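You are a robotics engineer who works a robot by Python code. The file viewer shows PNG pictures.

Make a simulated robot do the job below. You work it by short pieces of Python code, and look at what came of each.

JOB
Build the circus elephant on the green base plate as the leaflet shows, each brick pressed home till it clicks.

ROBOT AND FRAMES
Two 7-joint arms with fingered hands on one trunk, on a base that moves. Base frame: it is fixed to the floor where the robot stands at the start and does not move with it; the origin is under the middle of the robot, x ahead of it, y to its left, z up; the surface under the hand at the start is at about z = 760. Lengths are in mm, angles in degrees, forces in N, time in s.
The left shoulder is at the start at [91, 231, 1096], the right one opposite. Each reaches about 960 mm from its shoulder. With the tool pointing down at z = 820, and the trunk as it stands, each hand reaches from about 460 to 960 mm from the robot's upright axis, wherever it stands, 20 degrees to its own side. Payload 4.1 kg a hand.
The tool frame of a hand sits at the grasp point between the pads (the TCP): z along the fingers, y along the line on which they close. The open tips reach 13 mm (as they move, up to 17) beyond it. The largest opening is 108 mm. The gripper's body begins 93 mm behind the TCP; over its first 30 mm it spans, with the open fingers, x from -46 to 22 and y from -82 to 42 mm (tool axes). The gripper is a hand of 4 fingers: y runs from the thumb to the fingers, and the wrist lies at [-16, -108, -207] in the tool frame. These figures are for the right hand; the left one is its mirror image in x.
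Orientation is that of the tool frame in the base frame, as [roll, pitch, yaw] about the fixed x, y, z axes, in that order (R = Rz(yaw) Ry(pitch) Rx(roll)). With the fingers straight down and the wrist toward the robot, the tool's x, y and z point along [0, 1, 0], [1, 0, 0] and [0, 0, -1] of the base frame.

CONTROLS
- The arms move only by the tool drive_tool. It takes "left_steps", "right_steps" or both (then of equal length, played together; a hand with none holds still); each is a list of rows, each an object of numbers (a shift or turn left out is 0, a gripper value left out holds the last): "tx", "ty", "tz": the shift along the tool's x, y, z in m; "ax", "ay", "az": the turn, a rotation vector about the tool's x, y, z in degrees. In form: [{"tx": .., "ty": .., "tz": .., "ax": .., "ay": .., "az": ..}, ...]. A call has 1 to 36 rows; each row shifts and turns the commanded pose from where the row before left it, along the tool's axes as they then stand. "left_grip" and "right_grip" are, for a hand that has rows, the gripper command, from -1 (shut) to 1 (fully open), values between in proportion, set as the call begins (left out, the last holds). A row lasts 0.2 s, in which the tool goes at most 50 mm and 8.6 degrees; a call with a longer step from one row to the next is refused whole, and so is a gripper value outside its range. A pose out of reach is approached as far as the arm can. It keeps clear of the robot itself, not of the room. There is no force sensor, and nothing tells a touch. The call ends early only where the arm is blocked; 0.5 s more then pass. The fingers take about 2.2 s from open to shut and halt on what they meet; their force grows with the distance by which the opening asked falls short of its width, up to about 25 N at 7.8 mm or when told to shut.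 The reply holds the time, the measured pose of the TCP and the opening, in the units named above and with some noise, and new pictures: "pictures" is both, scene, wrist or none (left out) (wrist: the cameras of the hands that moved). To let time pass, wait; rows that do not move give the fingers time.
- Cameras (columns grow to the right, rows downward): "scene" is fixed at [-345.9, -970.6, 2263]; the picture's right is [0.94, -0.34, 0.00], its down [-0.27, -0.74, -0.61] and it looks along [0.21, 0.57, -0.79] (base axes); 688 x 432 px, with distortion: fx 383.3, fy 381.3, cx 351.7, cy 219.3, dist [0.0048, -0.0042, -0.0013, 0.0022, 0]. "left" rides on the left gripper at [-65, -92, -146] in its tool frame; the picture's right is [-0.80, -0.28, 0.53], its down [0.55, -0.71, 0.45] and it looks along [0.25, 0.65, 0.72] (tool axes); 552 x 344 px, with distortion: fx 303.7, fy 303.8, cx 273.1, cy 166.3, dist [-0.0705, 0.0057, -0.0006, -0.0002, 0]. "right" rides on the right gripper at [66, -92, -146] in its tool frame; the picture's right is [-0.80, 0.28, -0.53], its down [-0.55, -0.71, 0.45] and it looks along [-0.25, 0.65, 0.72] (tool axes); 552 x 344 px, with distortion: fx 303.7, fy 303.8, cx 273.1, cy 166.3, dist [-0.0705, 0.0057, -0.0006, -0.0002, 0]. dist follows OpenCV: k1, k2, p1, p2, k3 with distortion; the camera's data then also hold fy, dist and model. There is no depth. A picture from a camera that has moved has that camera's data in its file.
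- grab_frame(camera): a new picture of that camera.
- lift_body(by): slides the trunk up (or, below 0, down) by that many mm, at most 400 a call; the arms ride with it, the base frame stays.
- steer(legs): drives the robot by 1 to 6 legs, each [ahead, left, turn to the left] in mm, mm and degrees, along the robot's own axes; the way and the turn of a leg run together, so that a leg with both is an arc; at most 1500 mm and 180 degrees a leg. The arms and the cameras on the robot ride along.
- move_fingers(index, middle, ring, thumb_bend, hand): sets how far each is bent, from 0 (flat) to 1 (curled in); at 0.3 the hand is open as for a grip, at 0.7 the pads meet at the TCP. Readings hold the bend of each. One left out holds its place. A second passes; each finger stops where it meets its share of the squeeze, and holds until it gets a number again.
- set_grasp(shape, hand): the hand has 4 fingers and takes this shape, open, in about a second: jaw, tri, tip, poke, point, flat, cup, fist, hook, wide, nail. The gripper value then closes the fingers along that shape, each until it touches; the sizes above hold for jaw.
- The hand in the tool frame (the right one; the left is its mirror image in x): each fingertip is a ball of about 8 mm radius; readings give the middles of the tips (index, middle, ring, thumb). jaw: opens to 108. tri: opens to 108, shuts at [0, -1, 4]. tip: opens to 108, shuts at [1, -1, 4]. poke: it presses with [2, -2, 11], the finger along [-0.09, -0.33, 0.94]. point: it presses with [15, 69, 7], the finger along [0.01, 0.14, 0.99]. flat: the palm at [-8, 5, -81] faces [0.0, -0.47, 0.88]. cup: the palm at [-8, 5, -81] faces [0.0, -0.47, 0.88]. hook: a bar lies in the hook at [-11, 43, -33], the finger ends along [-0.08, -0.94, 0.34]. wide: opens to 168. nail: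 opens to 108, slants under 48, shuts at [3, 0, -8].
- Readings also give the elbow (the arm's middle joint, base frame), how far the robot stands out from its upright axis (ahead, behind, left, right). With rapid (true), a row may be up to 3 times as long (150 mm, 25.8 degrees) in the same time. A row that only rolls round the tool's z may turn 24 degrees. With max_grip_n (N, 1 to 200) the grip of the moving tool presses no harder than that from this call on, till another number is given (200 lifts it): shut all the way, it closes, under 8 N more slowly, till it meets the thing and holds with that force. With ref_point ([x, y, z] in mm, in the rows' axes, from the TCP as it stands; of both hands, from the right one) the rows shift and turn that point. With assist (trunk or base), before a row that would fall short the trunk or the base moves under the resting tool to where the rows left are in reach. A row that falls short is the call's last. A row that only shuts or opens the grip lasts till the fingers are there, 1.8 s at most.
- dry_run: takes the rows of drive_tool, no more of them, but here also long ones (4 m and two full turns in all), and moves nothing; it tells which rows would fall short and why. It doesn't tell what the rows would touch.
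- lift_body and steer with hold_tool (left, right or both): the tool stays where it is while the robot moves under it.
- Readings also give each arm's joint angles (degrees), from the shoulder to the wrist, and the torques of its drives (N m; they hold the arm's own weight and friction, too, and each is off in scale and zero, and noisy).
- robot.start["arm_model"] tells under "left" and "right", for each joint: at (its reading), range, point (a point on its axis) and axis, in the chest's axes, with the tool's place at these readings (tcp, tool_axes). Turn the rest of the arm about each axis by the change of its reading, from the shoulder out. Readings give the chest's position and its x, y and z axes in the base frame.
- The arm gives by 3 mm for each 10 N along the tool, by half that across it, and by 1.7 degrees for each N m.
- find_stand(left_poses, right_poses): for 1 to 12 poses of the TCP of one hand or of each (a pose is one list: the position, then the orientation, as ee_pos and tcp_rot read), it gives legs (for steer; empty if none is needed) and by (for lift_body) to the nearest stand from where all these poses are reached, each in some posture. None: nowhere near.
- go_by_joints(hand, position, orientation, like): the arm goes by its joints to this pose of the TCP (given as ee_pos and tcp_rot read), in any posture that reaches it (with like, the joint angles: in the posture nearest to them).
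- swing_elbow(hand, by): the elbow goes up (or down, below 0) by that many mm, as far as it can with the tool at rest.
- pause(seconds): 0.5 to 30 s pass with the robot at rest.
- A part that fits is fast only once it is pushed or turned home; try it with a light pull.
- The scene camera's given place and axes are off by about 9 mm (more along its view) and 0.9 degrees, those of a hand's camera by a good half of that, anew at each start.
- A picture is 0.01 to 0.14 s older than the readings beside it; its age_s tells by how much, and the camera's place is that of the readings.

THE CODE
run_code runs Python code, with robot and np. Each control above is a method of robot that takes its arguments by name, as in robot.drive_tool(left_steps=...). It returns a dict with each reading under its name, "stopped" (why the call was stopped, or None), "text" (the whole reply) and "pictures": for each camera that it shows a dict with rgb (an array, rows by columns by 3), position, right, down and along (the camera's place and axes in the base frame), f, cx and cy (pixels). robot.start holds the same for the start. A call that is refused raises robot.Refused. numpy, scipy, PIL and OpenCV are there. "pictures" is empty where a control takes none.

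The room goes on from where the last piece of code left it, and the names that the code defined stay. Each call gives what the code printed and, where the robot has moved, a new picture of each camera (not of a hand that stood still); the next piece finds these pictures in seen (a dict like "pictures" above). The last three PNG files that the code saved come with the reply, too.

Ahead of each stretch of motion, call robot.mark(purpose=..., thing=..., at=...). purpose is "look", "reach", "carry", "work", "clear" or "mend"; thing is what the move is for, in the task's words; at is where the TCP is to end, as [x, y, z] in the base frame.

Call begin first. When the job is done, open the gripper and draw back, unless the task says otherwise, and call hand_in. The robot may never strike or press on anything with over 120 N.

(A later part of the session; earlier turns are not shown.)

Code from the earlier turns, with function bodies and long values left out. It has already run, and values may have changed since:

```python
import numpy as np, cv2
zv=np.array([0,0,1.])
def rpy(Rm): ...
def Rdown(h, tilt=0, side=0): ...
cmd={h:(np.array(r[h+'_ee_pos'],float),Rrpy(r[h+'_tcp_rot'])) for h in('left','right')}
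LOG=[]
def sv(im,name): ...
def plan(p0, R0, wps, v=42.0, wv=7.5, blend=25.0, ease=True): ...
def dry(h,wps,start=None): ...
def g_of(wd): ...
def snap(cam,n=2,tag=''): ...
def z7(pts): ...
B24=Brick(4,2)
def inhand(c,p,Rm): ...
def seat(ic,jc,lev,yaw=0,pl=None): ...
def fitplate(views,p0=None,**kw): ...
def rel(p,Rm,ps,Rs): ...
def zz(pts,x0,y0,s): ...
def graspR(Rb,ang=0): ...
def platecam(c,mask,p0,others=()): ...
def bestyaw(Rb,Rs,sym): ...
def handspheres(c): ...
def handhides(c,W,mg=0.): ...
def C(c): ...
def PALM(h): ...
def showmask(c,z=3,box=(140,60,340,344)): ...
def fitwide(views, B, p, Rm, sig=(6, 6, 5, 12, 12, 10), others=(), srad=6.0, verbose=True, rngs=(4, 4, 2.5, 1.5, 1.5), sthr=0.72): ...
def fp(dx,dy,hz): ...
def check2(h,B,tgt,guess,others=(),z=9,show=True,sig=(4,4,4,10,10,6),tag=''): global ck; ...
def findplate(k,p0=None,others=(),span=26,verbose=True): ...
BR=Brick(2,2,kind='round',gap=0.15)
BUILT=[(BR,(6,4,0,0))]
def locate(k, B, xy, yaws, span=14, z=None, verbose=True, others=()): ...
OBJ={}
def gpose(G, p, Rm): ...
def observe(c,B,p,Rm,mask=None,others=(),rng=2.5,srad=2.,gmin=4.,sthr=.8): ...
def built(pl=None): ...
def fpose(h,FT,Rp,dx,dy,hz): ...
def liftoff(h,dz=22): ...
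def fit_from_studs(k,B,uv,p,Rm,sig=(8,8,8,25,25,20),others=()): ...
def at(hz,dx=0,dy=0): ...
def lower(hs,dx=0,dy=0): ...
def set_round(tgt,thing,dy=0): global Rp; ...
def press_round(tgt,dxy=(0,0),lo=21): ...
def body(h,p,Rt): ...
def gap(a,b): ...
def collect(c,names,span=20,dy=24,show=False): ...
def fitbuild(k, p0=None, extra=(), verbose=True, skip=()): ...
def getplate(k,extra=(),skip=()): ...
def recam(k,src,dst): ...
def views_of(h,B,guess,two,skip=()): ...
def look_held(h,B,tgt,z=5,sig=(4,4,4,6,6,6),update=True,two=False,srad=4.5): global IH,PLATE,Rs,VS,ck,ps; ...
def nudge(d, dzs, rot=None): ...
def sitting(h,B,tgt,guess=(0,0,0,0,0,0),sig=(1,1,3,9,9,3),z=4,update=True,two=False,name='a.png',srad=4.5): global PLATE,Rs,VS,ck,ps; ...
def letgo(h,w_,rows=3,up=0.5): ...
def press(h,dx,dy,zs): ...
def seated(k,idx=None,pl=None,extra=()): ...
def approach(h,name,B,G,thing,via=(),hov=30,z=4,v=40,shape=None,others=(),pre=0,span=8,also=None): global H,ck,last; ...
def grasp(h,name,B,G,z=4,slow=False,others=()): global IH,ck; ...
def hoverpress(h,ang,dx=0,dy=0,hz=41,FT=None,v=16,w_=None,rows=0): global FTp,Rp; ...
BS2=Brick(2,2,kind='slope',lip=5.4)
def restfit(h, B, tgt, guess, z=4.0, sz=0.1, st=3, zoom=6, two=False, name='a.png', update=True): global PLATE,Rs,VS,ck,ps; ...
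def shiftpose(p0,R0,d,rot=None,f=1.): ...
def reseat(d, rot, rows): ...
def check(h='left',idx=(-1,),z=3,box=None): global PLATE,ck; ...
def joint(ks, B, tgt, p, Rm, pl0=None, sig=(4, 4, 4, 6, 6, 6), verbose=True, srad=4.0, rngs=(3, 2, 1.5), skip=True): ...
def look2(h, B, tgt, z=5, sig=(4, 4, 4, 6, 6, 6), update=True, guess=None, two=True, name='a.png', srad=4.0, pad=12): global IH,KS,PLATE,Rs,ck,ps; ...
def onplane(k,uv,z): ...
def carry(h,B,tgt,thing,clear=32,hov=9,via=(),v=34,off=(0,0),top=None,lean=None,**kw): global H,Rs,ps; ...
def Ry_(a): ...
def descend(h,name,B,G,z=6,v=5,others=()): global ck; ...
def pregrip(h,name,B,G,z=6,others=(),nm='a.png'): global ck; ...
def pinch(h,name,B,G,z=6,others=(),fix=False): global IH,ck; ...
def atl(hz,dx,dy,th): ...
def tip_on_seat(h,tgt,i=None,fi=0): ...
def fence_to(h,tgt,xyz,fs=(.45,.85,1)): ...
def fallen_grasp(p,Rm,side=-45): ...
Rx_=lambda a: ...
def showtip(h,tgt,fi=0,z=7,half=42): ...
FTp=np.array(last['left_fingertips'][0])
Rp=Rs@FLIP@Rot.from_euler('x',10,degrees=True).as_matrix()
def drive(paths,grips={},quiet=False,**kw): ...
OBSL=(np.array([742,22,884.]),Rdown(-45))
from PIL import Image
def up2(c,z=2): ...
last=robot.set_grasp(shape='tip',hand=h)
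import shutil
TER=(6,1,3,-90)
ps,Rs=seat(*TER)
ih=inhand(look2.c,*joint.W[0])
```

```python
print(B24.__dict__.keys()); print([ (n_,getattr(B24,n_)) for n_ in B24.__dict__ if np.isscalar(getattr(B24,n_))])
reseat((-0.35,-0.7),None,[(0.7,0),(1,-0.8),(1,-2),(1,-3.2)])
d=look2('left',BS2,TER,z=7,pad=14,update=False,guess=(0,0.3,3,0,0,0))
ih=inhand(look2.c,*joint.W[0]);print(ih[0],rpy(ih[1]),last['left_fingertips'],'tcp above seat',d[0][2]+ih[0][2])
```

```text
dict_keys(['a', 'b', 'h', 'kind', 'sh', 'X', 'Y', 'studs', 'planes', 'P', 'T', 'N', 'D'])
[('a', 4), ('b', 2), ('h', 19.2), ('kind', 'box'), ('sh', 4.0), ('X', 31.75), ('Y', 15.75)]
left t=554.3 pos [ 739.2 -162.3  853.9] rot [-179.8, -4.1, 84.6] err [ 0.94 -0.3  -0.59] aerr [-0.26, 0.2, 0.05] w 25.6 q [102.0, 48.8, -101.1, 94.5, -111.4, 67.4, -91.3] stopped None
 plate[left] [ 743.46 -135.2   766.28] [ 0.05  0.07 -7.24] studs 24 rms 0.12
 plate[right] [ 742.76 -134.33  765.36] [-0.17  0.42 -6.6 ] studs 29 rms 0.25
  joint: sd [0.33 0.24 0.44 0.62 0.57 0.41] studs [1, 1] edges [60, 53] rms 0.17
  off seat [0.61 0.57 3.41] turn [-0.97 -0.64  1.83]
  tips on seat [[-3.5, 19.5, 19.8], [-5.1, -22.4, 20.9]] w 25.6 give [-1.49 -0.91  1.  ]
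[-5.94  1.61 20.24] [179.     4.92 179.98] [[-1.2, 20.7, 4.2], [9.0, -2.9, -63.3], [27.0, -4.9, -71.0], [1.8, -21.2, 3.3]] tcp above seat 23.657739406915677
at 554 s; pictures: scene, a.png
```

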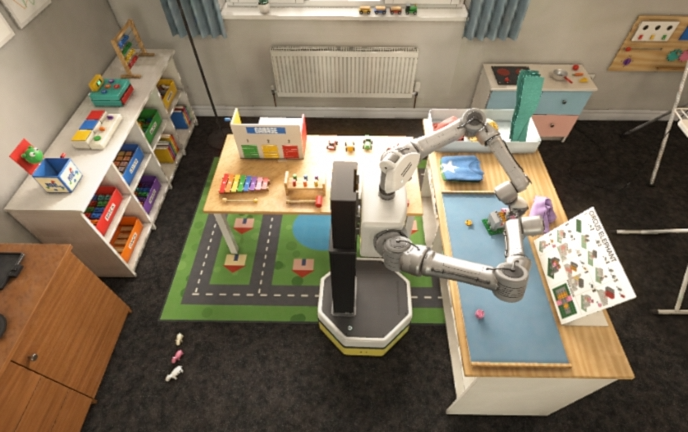

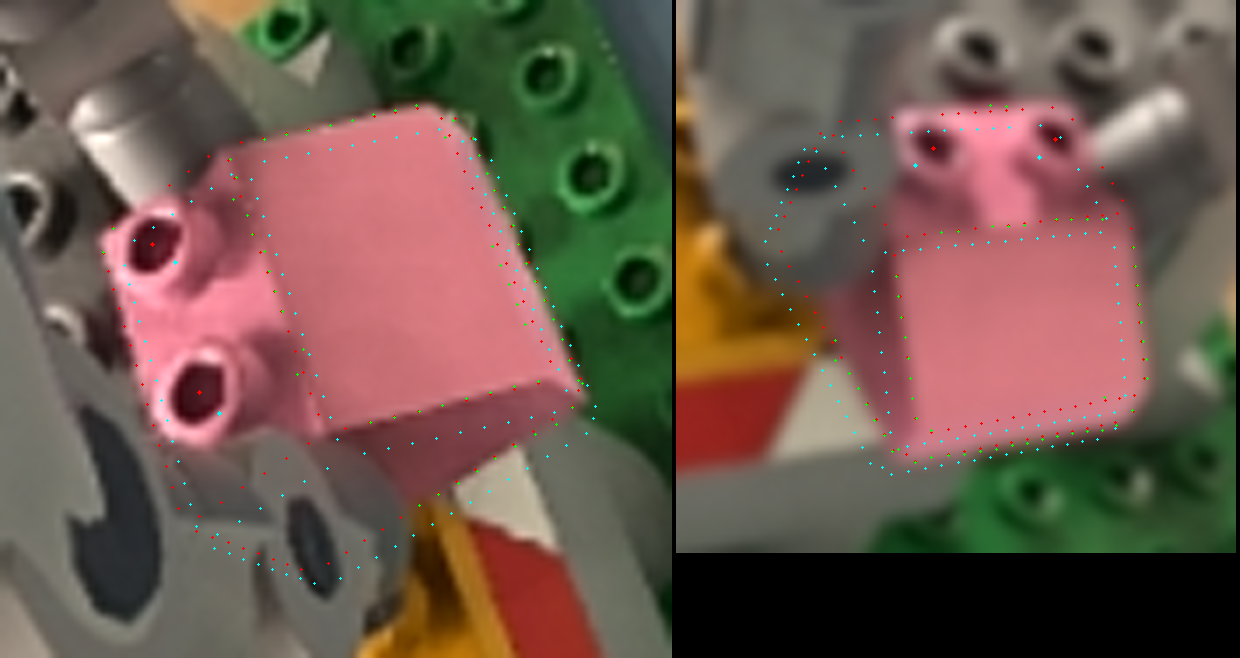

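```python
reseat((0.15,0.25),(0,0,1.2),[(0.7,0.8),(1,0.3),(1,-1)])
p0,R0=cmd['left'];TH_=np.array([1.8,-21.2,3.3]);pa=[]
for a_,z in[(0,-1.5),(0.8,-3),(1.8,-4),(2.8,-4.7),(3.5,-5),(3.5,-5)]:
    Rr=Rs@Rx_(-a_)@Rs.T;q=R0@TH_;pa.append((p0+q-Rr@q+zv*z,Rr@R0))
pR0=(p0,R0)
drive({'left':pa})
d=look2('left',BS2,TER,z=7,pad=14,update=False,guess=(0,0.3,2,-1,0,0))
ih=inhand(look2.c,*joint.W[0]);print(ih[0],rpy(ih[1]),last['left_fingertips'],'tcp above seat',d[0][2]+ih[0][2])
```

```text
left t=555.4 pos [ 738.8 -162.2  853.9] rot [179.9, -3.9, 83.6] err [ 0.68 -0.42  0.41] aerr [-0.48, -0.06, 0.23] w 26.2 q [102.0, 49.2, -101.1, 95.0, -111.8, 66.8, -91.7] stopped None
left t=557.1 pos [ 739.1 -163.5  852.9] rot [-176.5, -3.9, 83.2] err [ 0.83 -1.69  5.72] aerr [-0.51, 0.03, 0.11] w 27.8 q [100.9, 49.1, -100.3, 91.8, -107.5, 66.0, -96.8] stopped None
 plate[left] [ 744.29 -135.62  767.13] [-0.02  0.02 -7.13] studs 22 rms 0.11
 plate[right] [ 742.74 -134.61  766.28] [-0.03  0.33 -6.53] studs 31 rms 0.30
  joint: sd [0.3  0.23 0.45 0.63 0.58 0.4 ] studs [1, 1] edges [59, 49] rms 0.09
  off seat [0.06 0.41 1.54] turn [-3.41  1.13  0.19]
  tips on seat [[-3.2, 20.0, 16.7], [-4.1, -21.2, 21.2]] w 27.8 give [ 0.11 -1.36  7.27]
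[-5.43  1.94 20.17] [ 179.9     2.92 -179.58] [[-1.2, 20.7, 4.2], [9.0, -2.9, -63.3], [27.0, -4.9, -71.0], [0.3, -20.7, 2.1]] tcp above seat 21.709668980682647
at 557 s; pictures: scene, left, a.png
```

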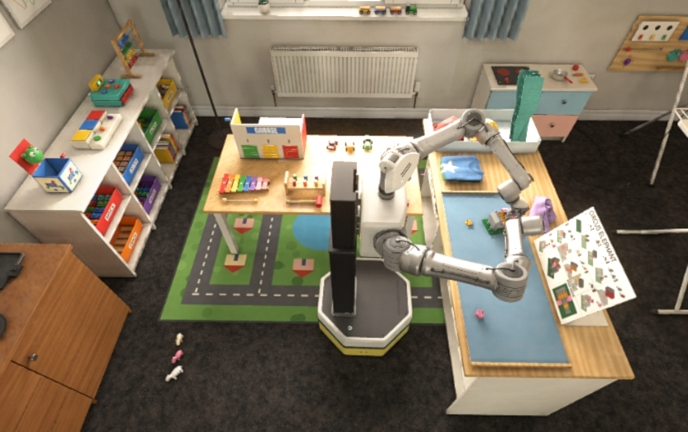

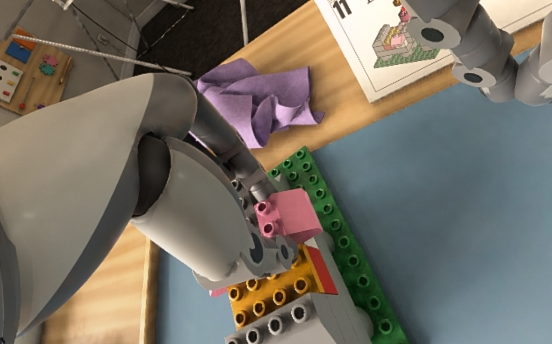

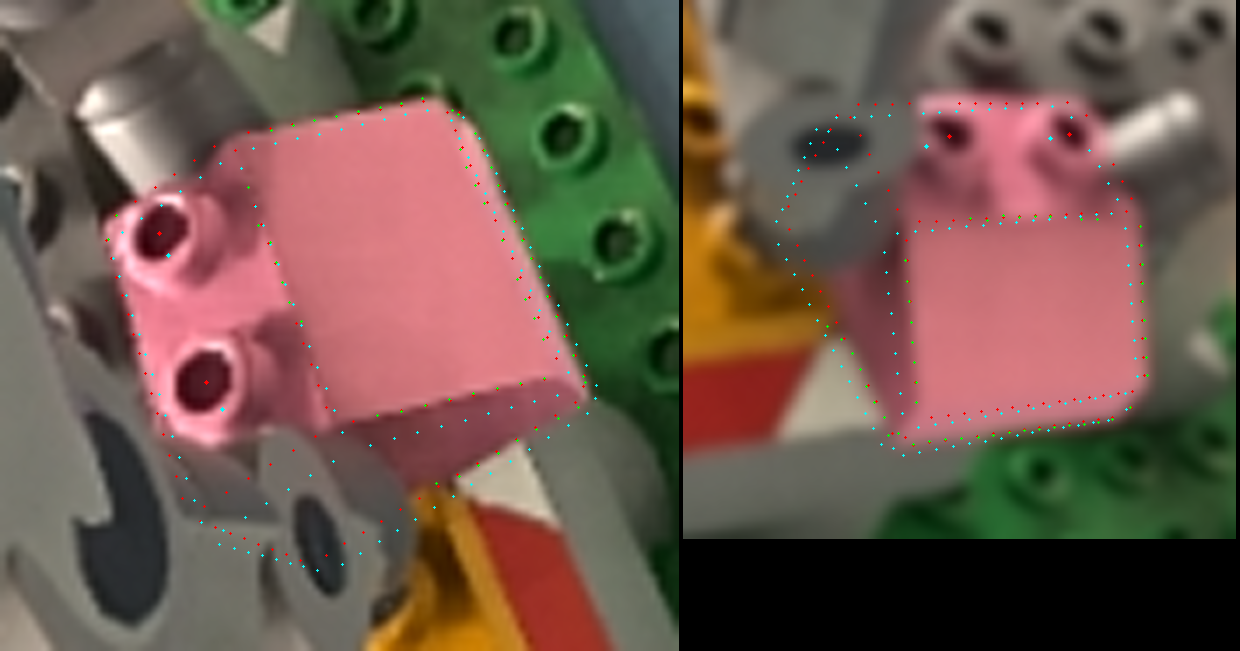

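```python
reseat((0,0),None,[(1,2.2),(1,4.4),(1,6)])
drive({'left':[(cmd['left'][0]+zv*z,cmd['left'][1]) for z in(0,0,0.8,2,3.2,4.4)]},{'left':g_of(20)},max_grip_n=2)
d=look2('left',BS2,TER,z=7,pad=14,update=False,guess=(0,0.3,2,-3,0,0))
ih=inhand(look2.c,*joint.W[0]);print(ih[0],rpy(ih[1]),last['left_fingertips'],'tcp above seat',d[0][2]+ih[0][2])
```

```text
left t=558.2 pos [ 740.  -163.8  852.6] rot [-176.6, -4.0, 83.3] err [ 1.73 -1.99 -0.58] aerr [-0.42, -0.08, 0.2] w 26.7 q [101.1, 49.3, -100.3, 92.2, -107.6, 66.3, -96.6] stopped None
left t=560.6 pos [ 739.4 -164.2  856.2] rot [-176.6, -4.1, 83.3] err [ 1.13 -2.39 -1.38] aerr [-0.32, -0.09, 0.2] w 27.4 q [101.4, 49.4, -100.2, 92.4, -107.4, 66.6, -96.6] stopped None
 plate[left] [ 742.7  -136.19  768.78] [-1.33 -0.03 -8.16] studs 23 rms 0.14
 plate[right] [ 742.4  -135.47  767.92] [-1.08  0.29 -7.62] studs 32 rms 0.26
  joint: sd [0.28 0.23 0.42 0.68 0.58 0.39] studs [1, 1] edges [66, 62] rms 0.18
  off seat [ 0.24 -0.03  2.56] turn [-4.33 -0.61  0.19]
  tips on seat [[-4.6, 22.9, 18.7], [-4.7, -22.4, 22.4]] w 27.4 give [-0.63  0.17  0.87]
[-6.33  0.29 20.84] [ 178.99    6.1  -178.31] [[-0.6, 22.4, 3.9], [9.2, -3.9, -55.9], [27.0, -6.1, -64.1], [1.1, -23.0, 2.9]] tcp above seat 23.405360260406336
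at 561 s; pictures: scene, left, a.png
```

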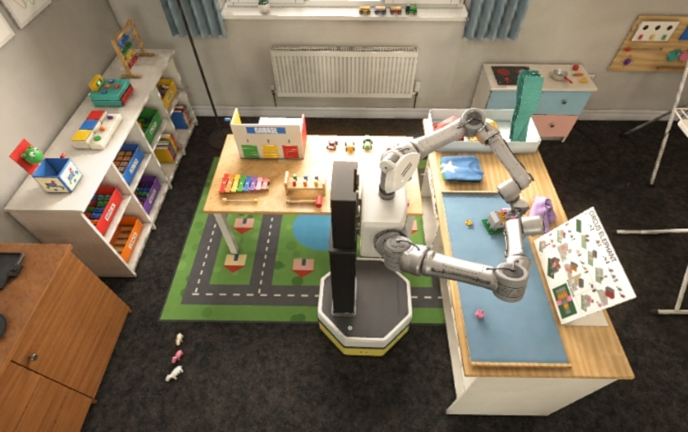

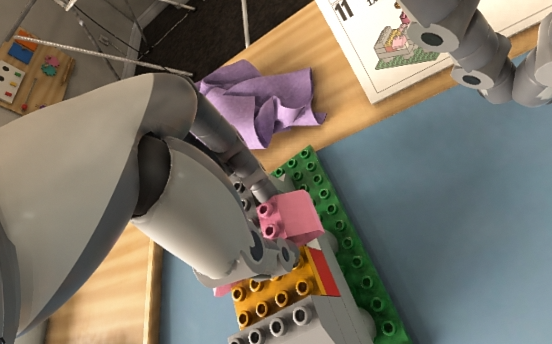

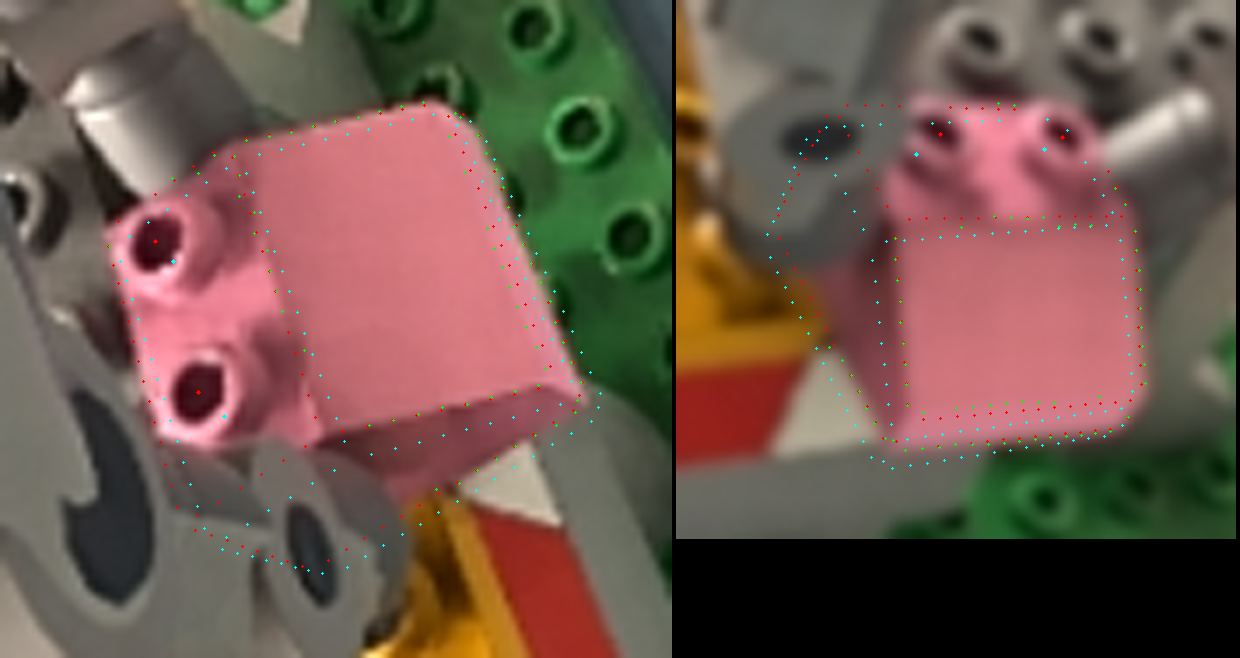

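```python
reseat((0,0),None,[(1,-1.5),(1,-3),(1,-3.8)])
p0,R0=cmd['left']
drive({'left':[(p0,R0),(p0+zv*0.4,R0),(p0+zv*1.0,R0)]},{'left':g_of(39)},quiet=True,max_grip_n=10)
d=look2('left',BS2,TER,z=7,pad=14,guess=(0,0.2,2.2,-4,0,0))
```

```text
left t=561.8 pos [ 740.3 -163.7  852.2] rot [-176.6, -4.1, 83.3] err [ 2.03 -1.89 -1.58] aerr [-0.32, -0.09, 0.2] w 27.9 q [101.1, 49.3, -100.3, 92.3, -107.6, 66.4, -96.5] stopped None
 plate[left] [ 741.73 -136.74  765.57] [-0.06  0.09 -7.74] studs 23 rms 0.12
 plate[right] [ 742.81 -134.95  766.77] [-0.04  0.34 -7.14] studs 34 rms 0.25
  joint: sd [0.25 0.2  0.37 0.43 0.38 0.29] studs [2, 2] edges [75, 68] rms 0.24
  off seat [0.02 0.34 2.22] turn [-4.26 -1.57 -0.01]
  tips on seat [[-6.4, 27.3, 17.4], [-7.7, -28.0, 22.6]] w 37.6 give [-1.72 -0.81  0.06]
at 564 s; pictures: scene, left, a.png
```

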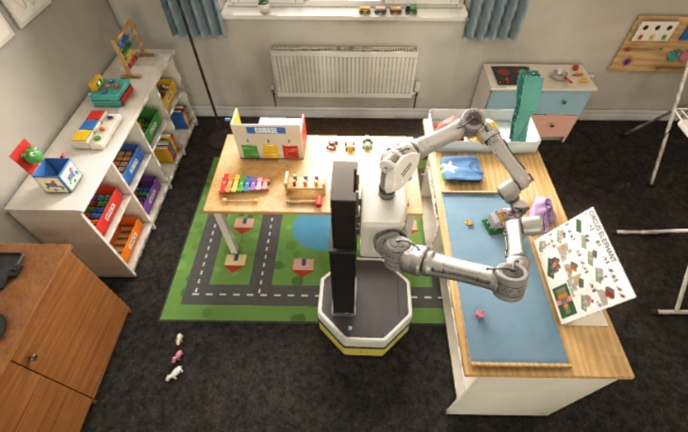

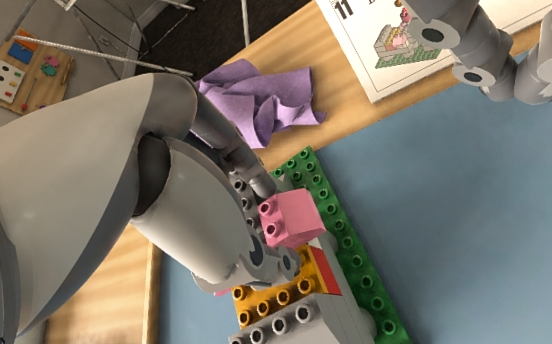

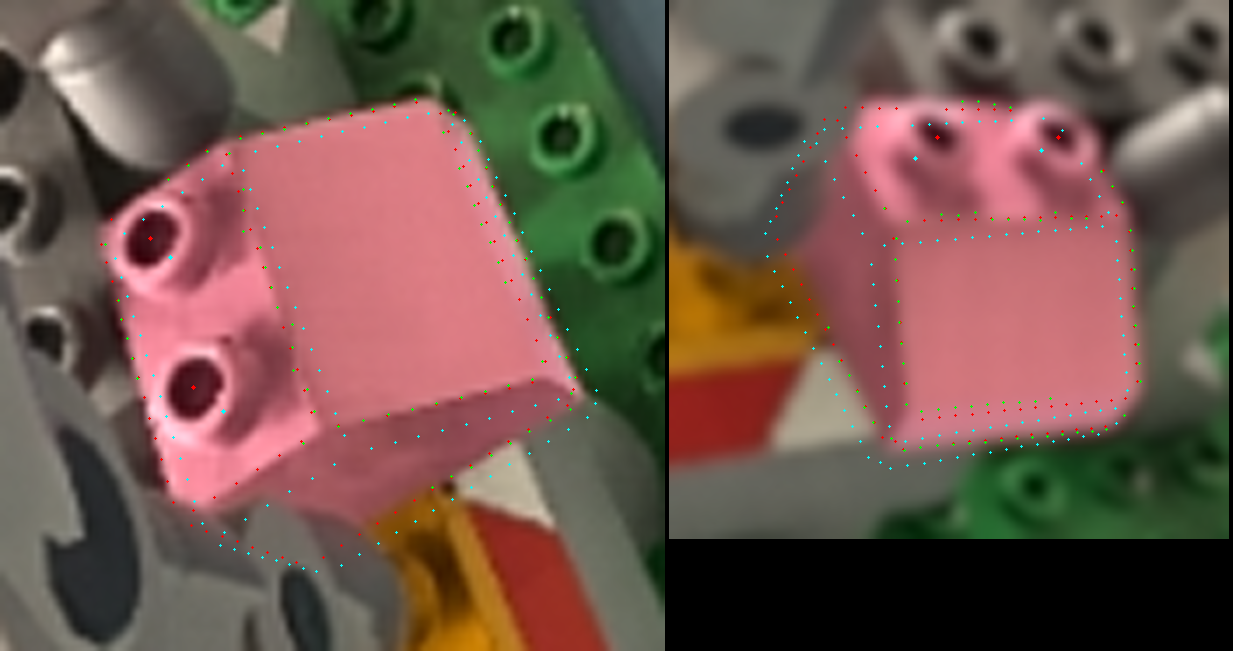

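```python
hoverpress('left',90,dx=-8,dy=0.3,hz=39,FT=(-1.3,-0.8,3.4),w_=0,rows=9,v=9)
d=look2('left',BS2,TER,z=7,pad=14,guess=(0,0.2,2.2,-4,0,0))
print(last['left_fingertips'])
```

```text
left t=566.5 pos [ 739.4 -158.3  871.9] rot [-179.7, 0.2, 82.0] err [-0.21 -0.15 -1.14] aerr [-0.32, -0.03, -0.1] w 0.1 q [102.5, 53.3, -100.3, 96.9, -110.3, 62.7, -93.6] stopped None
 plate[left] [ 743.02 -136.13  767.12] [ 0.03 -0.   -7.68] studs 22 rms 0.15
 plate[right] [ 742.85 -134.93  766.68] [ 0.    0.34 -7.16] studs 35 rms 0.23
  joint: sd [0.21 0.15 0.36 0.56 0.52 0.42] studs [0, 1] edges [89, 65] rms 0.26
  off seat [-0.02  0.33  2.5 ] turn [-3.12 -0.01 -0.85]
  tips on seat [[-8.1, 6.7, 37.4], [-9.1, -7.3, 37.9]] w 0.1 give [0.55 1.3  0.96]
[[-2.0, 6.3, 4.3], [9.8, -4.1, -51.0], [26.8, -7.9, -59.9], [-1.1, -7.7, 3.9]]
at 566 s; pictures: scene, left, a.png
```

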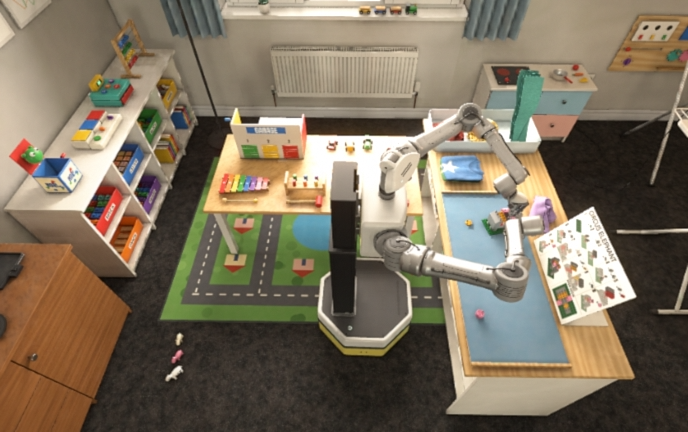

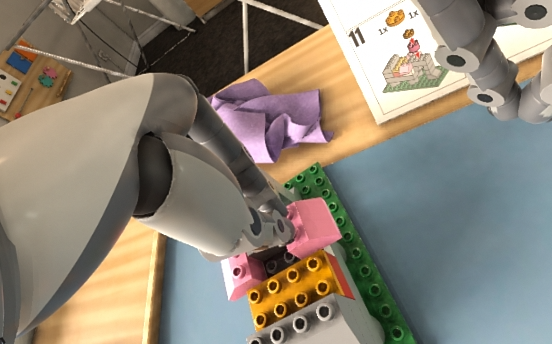

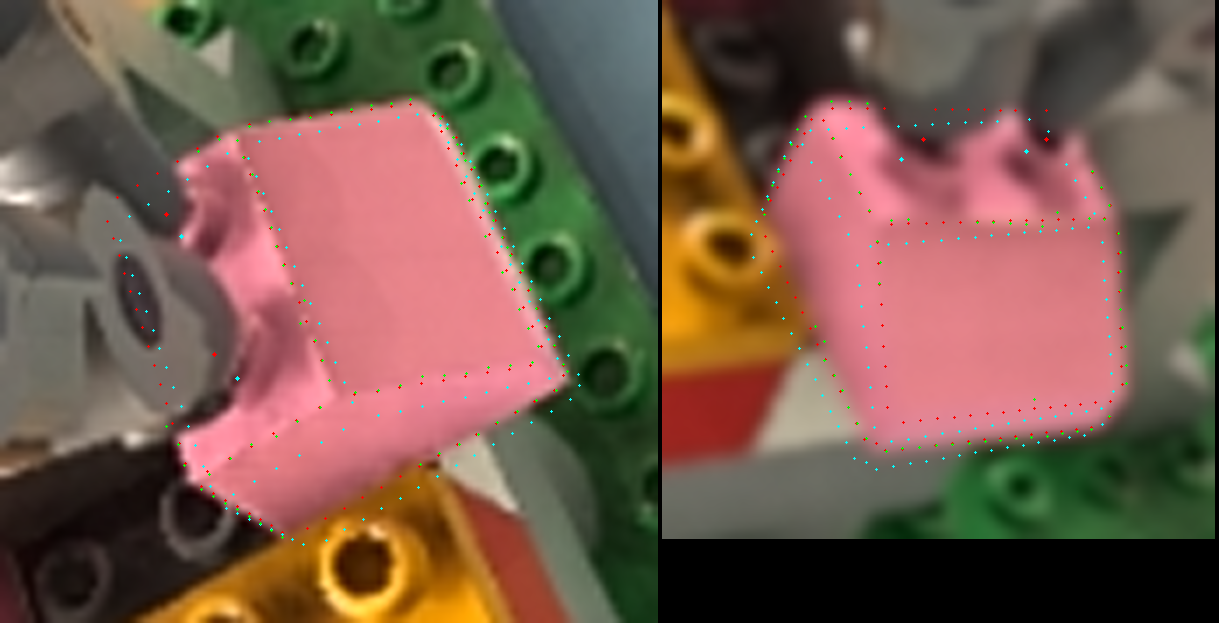

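```python
press('left',-7.5,0,[36.5,34.5,32,29.5,27,24,22,22])
d=look2('left',BS2,TER,z=7,pad=14,guess=(0,0,0.3,0,0,0),update=False,sig=(1,1,3,4,4,2))
print(last['left_fingertips'])
```

```text
left t=568.5 pos [ 741.2 -160.5  866.9] rot [179.7, 0.6, 82.3] err [ 1.39 -0.98 10.18] aerr [-0.72, -0.4, 0.02] w 0.1 q [101.8, 52.7, -100.3, 96.5, -111.6, 62.5, -92.2] stopped None
 plate[left] [ 742.82 -136.12  767.4 ] [-0.04 -0.09 -7.81] studs 22 rms 0.14
 plate[right] [ 740.81 -134.52  766.75] [ 0.    0.38 -6.98] studs 31 rms 0.26
  joint: sd [0.24 0.16 0.42 0.55 0.53 0.41] studs [0, 0] edges [85, 74] rms 0.00
  off seat [0.53 0.1  0.29] turn [ 1.07  1.51 -0.25]
  tips on seat [[-4.7, 5.5, 32.2], [-6.5, -5.4, 33.7]] w 0.1 give [-0.04 -0.51 11.65]
[[-3.5, 4.2, 4.6], [8.6, -1.8, -63.3], [28.8, -5.2, -70.9], [-1.6, -6.7, 3.0]]
at 569 s; pictures: scene, left, a.png
```

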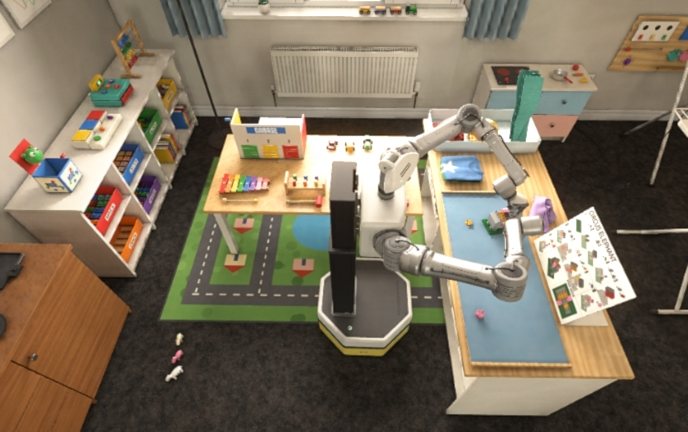

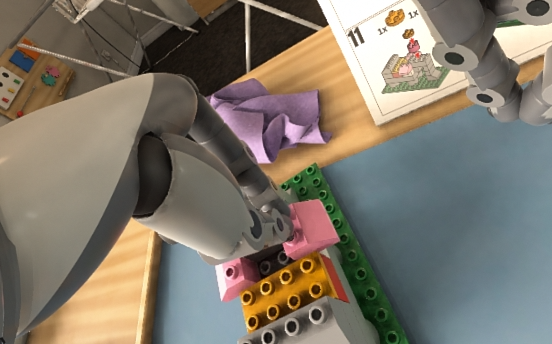

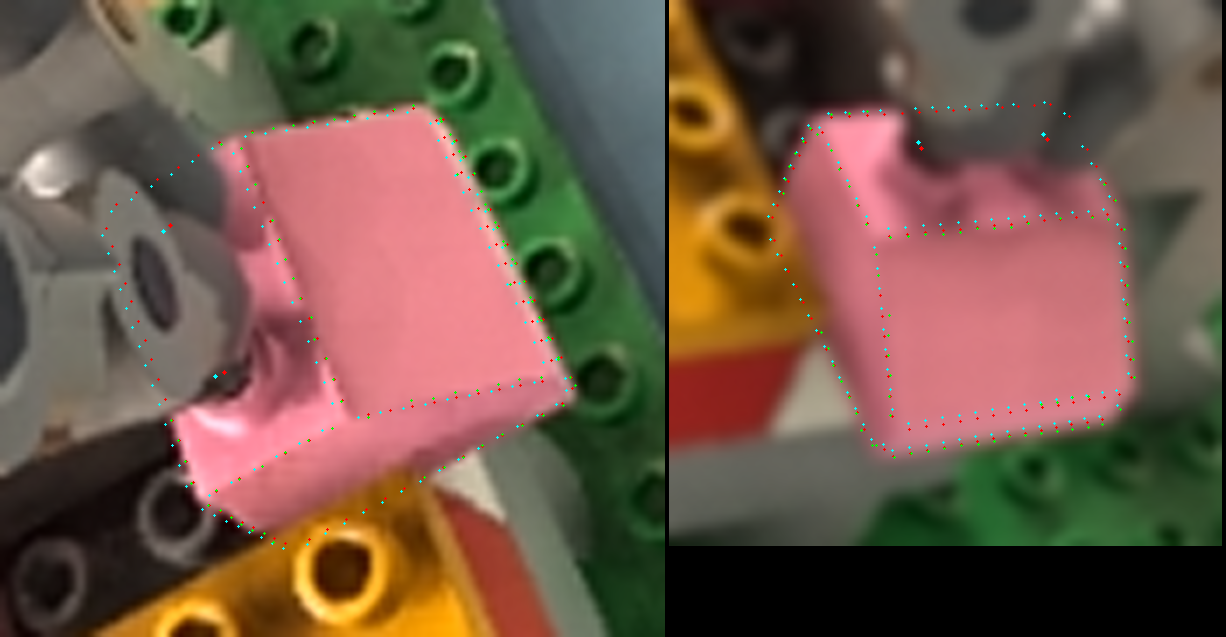

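```python
drive({'left':[fpose('left',FTp,Rp,x,0,z) for x,z in[(-9,22),(-10.5,22),(-10.5,22),(-9.7,26),(-8.5,30),(-7.5,34),(-7.5,41),(-7.5,52)]]})
BUILT.append((BS2,TER))
check('left',idx=(-1,),z=4);shutil.copy('a.png','b.png')
check('right',idx=(-1,-2,-3),z=3)
```

```text
left t=571.4 pos [ 740.8 -159.8  883.7] rot [179.8, 0.2, 82.5] err [ 0.99 -0.27 -3.02] aerr [-0.31, -0.36, 0.21] w 0.1 q [103.3, 53.5, -99.6, 96.9, -109.7, 63.9, -93.8] stopped None
 plate[left] [ 742.8  -136.24  765.51] [-0.06  0.06 -7.65] studs 23 rms 0.15
   brick (6, 1, 3, -90) dz -0.04 +- 0.17 tilt [ 0.2  -0.49] studs 1 edges 82
  plate from start [16.6  -7.04 -0.29] 18.0
 plate[right] [ 742.46 -133.77  766.81] [-0.02  0.3  -7.11] studs 38 rms 0.24
   brick (8, 3, 3, 0) dz -0.20 +- 0.17 tilt [ 0.34 -0.41] studs 1 edges 60
   brick (6, 5, 3, 90) dz 0.75 +- 0.15 tilt [-1.73 -0.41] studs 2 edges 60
   brick (6, 1, 3, -90) dz 0.00 +- 0.14 tilt [0.5  0.75] studs 2 edges 74
  plate from start [16.26 -4.57  1.01] 16.9
at 571 s; pictures: scene, left, b.png, a.png
```

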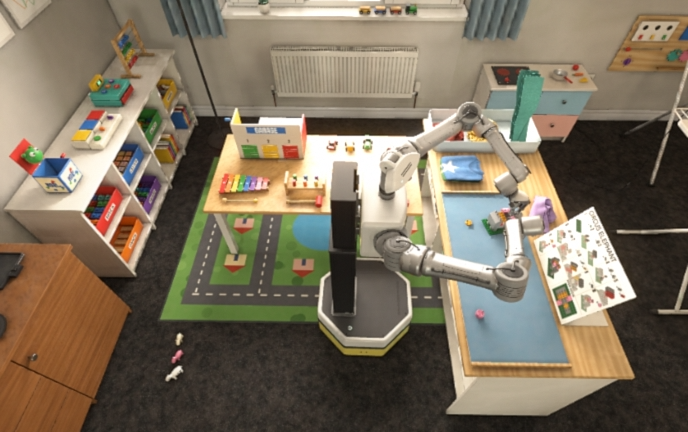

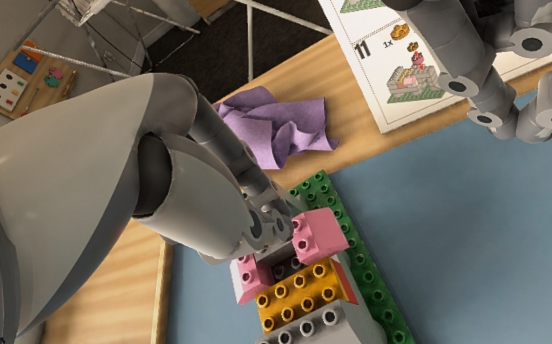

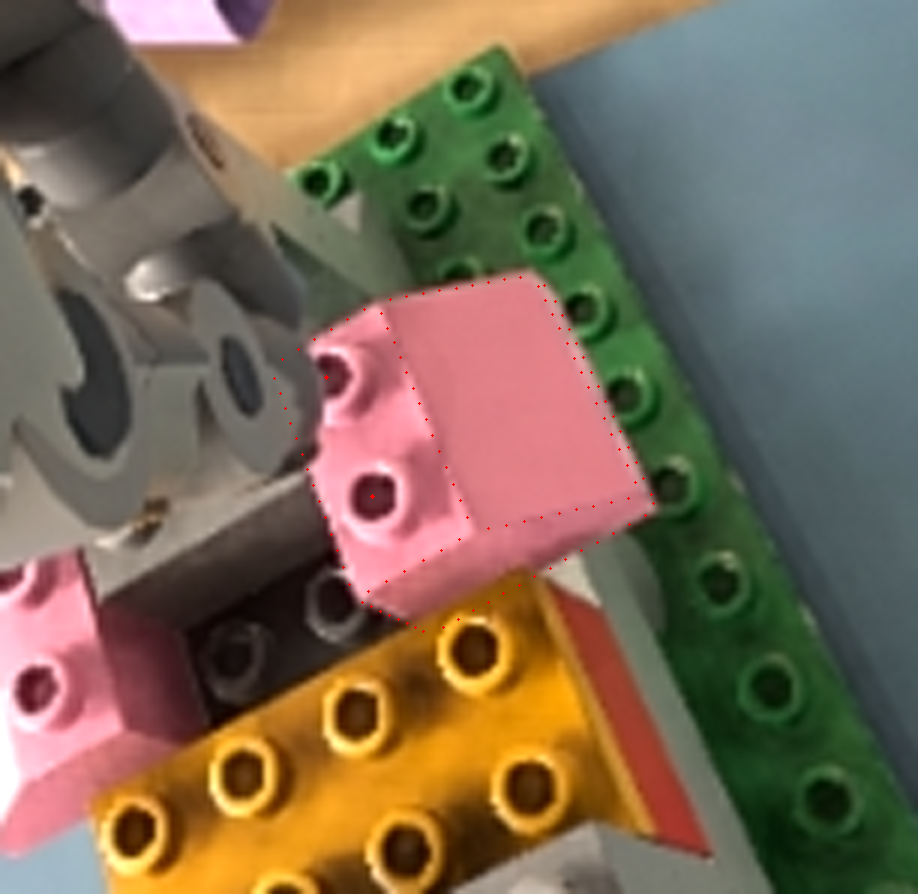

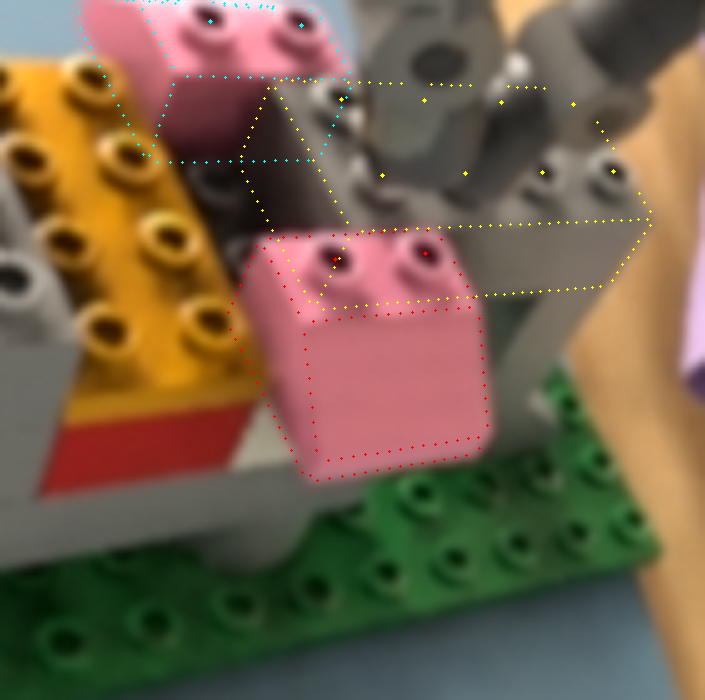

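```python
cl=snap('left',6,tag='leaf');
def crop(c,box,z):
    a=np.clip(c['rgb'],0,255).astype(np.uint8)[box[1]:box[3],box[0]:box[2]];return np.array(Image.fromarray(a).resize((a.shape[1]*z,a.shape[0]*z),Image.LANCZOS))
sv(crop(cl,[335,0,470,135],7),'a.png')
print([ (i,c['name'],c['tag']) for i,c in enumerate(LOG) if 'leaf' in c['tag'] or 'pre g24a' in c['tag']][:30])
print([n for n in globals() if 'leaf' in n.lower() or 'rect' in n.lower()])
import os;print(sorted(os.listdir('.'))[:60])
```

```text
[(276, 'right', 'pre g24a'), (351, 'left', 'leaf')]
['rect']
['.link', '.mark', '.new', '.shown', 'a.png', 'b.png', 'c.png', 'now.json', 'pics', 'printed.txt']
at 571 s; pictures: a.png
```

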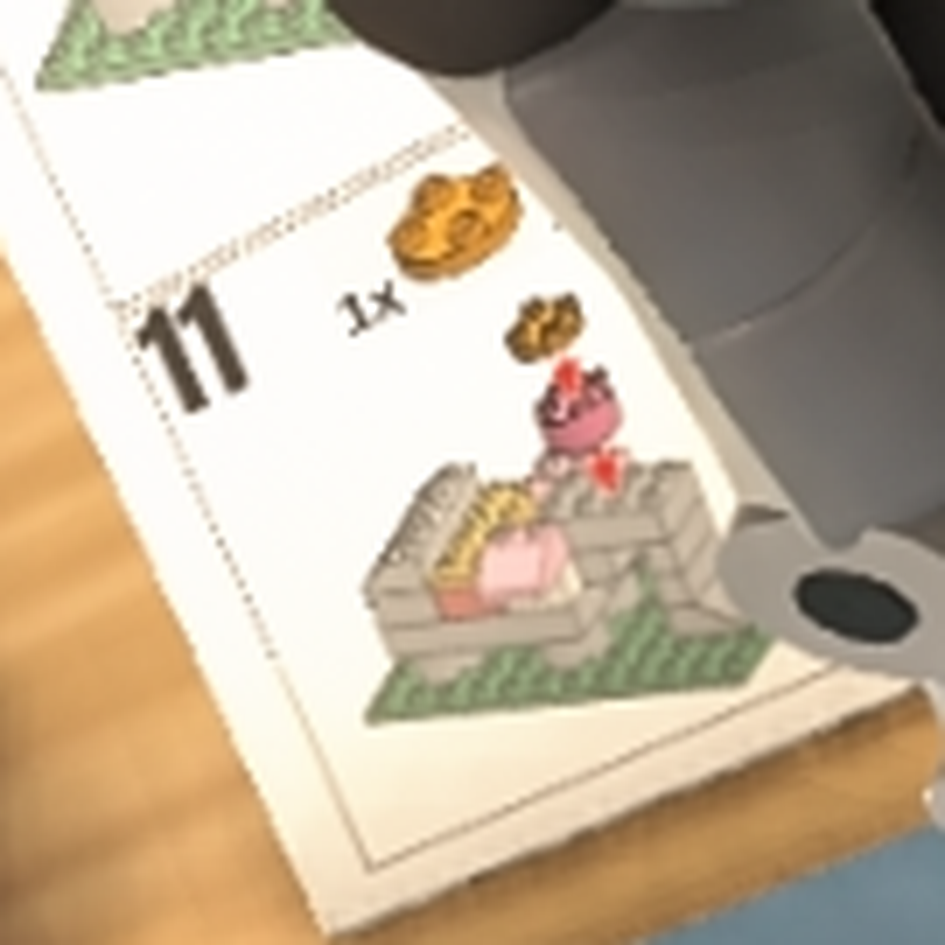

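```python
TPR=(8,3,4,0);TYR=(8,3,5,0)
GP=dict(ang=45,pt=(0,0,13.2),at=(0.2,1.6,3.8),open=43,close=18,force=9)
pg,Rg=gpose(GP,*OBJ['pr']);pe,Re=gpose(GP,*seat(*TPR));print(pg,rpy(Rg),pe,rpy(Re))
t=dry('right',[(pg+zv*70+[40,30,0],Rg),(pg,Rg),(pg+zv*70,Rg),(pe+zv*30,Re),(pe,Re)])
if 'every row' in t:
    p0,R0=cmd['left']
    pl_=plan(p0,R0,[(p0+[0,25,10],R0),(np.array([742,-40,895.]),Rdown(-35)),(OBSL[0]+zv*12,OBSL[1])],v=30,blend=20)
    e=approach('right','pr',BR,GP,'pink round brick (hat)',via=[(pg+zv*62+[45,32,0],Rdown(9))],hov=40,span=10,z=5,shape='tri',also={'left':pl_})
    print(last['right_elbow'],last['left_elbow'],last['right_fingertips'])
    shutil.copy('a.png','b.png')
    check('left',idx=(-1,-2,-3,-4),z=2)
```

```text
[ 381.03 -512.92  782.5 ] [-179.99   -0.09   95.63] [ 773.59 -138.9   866.85] [-179.77   -0.19  127.89]
12 right hand would fall short: row 12 (row 12: the arm would meet the other arm; short by 59.0 mm and 4.0 degrees; the last pose is in reach with the trunk moved by -150.0 mm; with assist the robot looks for a place from which the rows are in reach)
at 571 s; pictures: scene
```

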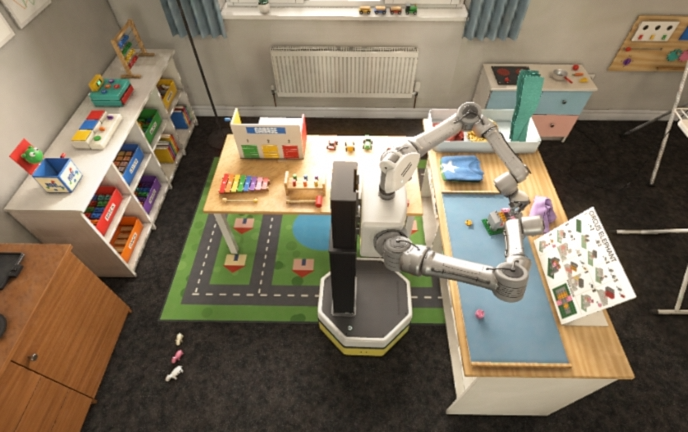

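```python
p0,R0=cmd['left']
pl_=plan(p0,R0,[(p0+[0,25,10],R0),(np.array([742,-40,897.]),Rdown(-35)),(OBSL[0]+zv*14,OBSL[1])],v=30,blend=20)
e=approach('right','pr',BR,GP,'pink round brick (hat)',via=[(pg+zv*62+[45,32,0],Rdown(9))],hov=40,span=10,z=5,shape='tri',also={'left':pl_})
print(last['right_elbow'],last['left_elbow'],last['right_fingertips'])
shutil.copy('a.png','b.png')
check('left',idx=(-1,-2,-3,-4),z=2)
```

```text
right t=574.2 pos [ 378.5 -514.3  823.1] rot [-179.8, -0.3, 95.8] err [-0.79  0.99 -0.24] aerr [0.22, 0.13, -0.14] w 0.1 q [94.1, 101.7, -126.9, 145.1, 29.8, -31.6, 65.6] stopped None
left t=574.2 pos [743.2  22.3 892.6] rot [179.6, 0.1, 45.0] err [ 1.2  0.3 -5.4] aerr [-0.35, -0.21, 0.0] w 0.1 q [92.7, 86.2, -101.0, 102.9, -81.9, 34.7, -170.0] stopped None
 coarse 0.6 383.0911671811363 -515.5336424579783 -39.370805565444414
 fit p [ 382.76 -515.64  766.42] rpy [ -0.06   0.03 -39.26] sd [0.23 0.15 0.43 0.17 0.18 0.32] edges 68 med 0.14 studs 4 rms 0.05
  moved from guess [ 0.17 -3.11  0.92] 0.1
[-0.1, -660.9, 1186.6] [506.5, 389.8, 1196.7] [[7.8, 55.8, 5.0], [-10.5, 57.0, 4.2], [-27.4, -6.9, -60.4], [-7.4, -58.8, 2.5]]
 plate[left] [ 741.78 -136.34  767.06] [-0.07 -0.11 -7.84] studs 45 rms 0.13
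   brick (4, 3, 3, -90) dz 0.02 +- 0.06 tilt [-0.15  0.33] studs 8 edges 58
   brick (8, 3, 3, 0) dz 0.02 +- 0.07 tilt [ 0.47 -0.12] studs 8 edges 95
   brick (6, 5, 3, 90) dz -0.22 +- 0.10 tilt [0.1  0.79] studs 2 edges 79
   brick (6, 1, 3, -90) dz 0.59 +- 0.08 tilt [ 0.54 -2.34] studs 2 edges 66
  plate from start [15.58 -7.14  1.26] 17.1
at 575 s; pictures: scene, right, left, b.png, a.png
```

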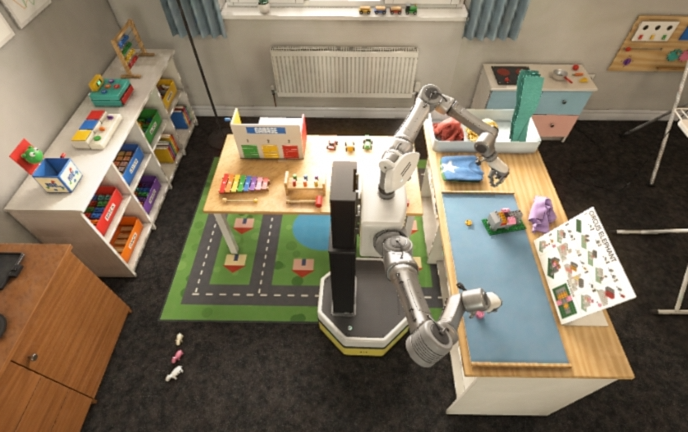

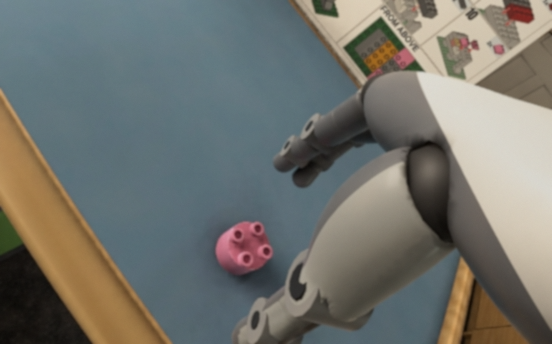

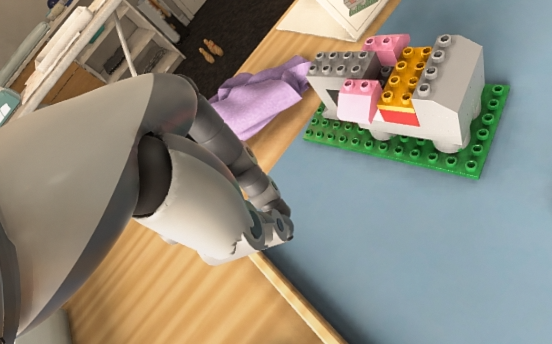

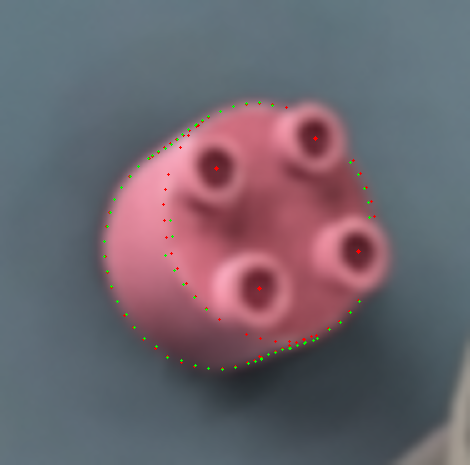

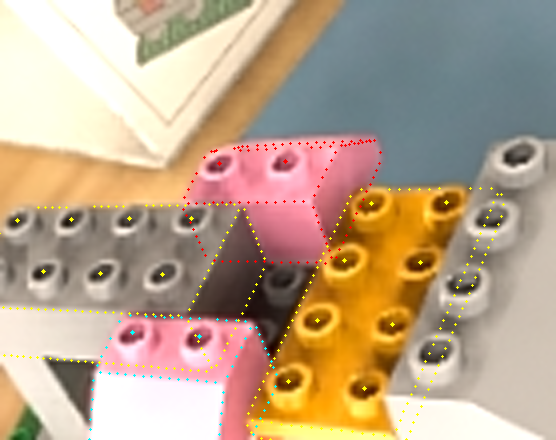

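```python
e=descend('right','pr',BR,GP,z=6,v=6)
print(last['right_fingertips'],last['right_width'])
```

```text
right t=578.0 pos [ 379.8 -516.9  783.1] rot [-179.9, 0.4, 95.6] err [-1.26  0.27 -1.63] aerr [-0.21, 0.11, -0.11] w 43.7 q [84.5, 98.0, -124.8, 141.0, 15.8, -29.6, 75.3] stopped None
 fit p [ 383.32 -514.87  765.73] rpy [ -0.11   0.1  -39.53] sd [0.28 0.15 0.38 0.2  0.22 0.3 ] edges 45 med 0.09 studs 4 rms 0.07
  tips on brick [[11.2, 24.2, 12.3], [25.7, 11.1, 12.6], [-22.0, -25.3, 13.7]]
  tool off [-1.13 -1.29 -0.44] [-0.18 -0.39 -0.43]
[[9.3, 28.4, 4.3], [-10.2, 29.3, 4.1], [-27.1, -8.9, -60.0], [-1.8, -30.2, 2.8]] 43.7
at 578 s; pictures: scene, right, a.png
```

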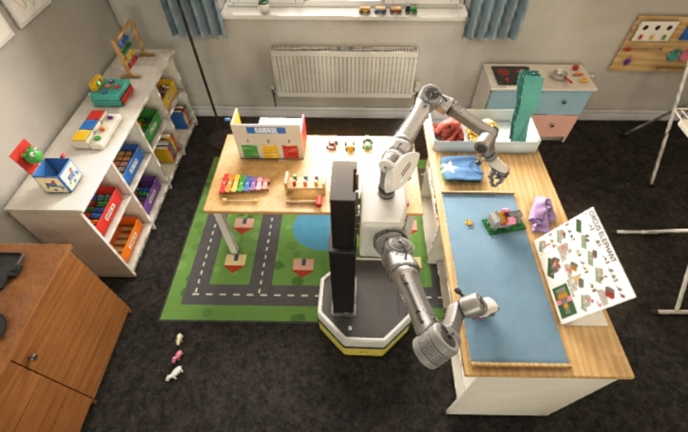

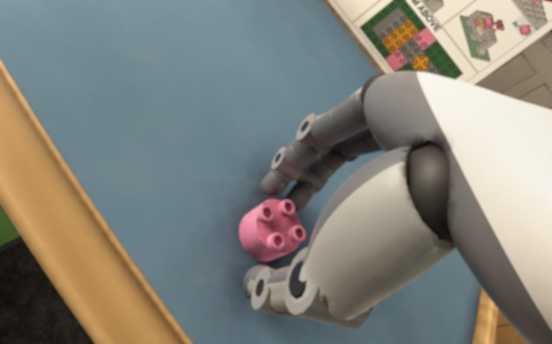

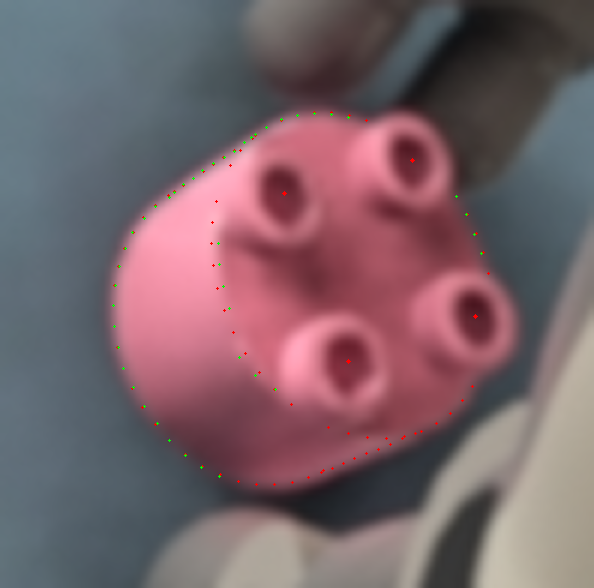

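```python
GP['at']=(-0.4,0.4,3.8)
pinch('right','pr',BR,GP,z=6,fix=True)
print(last['right_fingertips'],last['right_width'])
```

```text
grip right 580.0 w 27.8 [[8.8, 19.9, 4.3], [-9.4, 20.6, 3.1], [-26.6, -7.5, -65.9], [-0.6, -20.9, 2.7]] None
 fit p [ 385.21 -515.22  765.98] rpy [ -0.18   0.75 -39.97] sd [0.37 0.18 0.48 0.39 0.61 0.41] edges 38 med 0.10 studs 3 rms 0.05
  in hand [-0.25  2.35 17.92] [179.63  -0.86 135.41] brick moved [ 1.89 -0.35  0.25] [ 0.36  0.55 -0.44]
  tips on brick [[5.7, 18.8, 13.8], [19.1, 6.5, 15.2], [-16.3, -16.9, 14.9]]
[[8.8, 19.9, 4.3], [-9.4, 20.6, 3.1], [-26.6, -7.5, -65.9], [-0.6, -20.9, 2.7]] 27.8
at 580 s; pictures: scene, right, b.png
```

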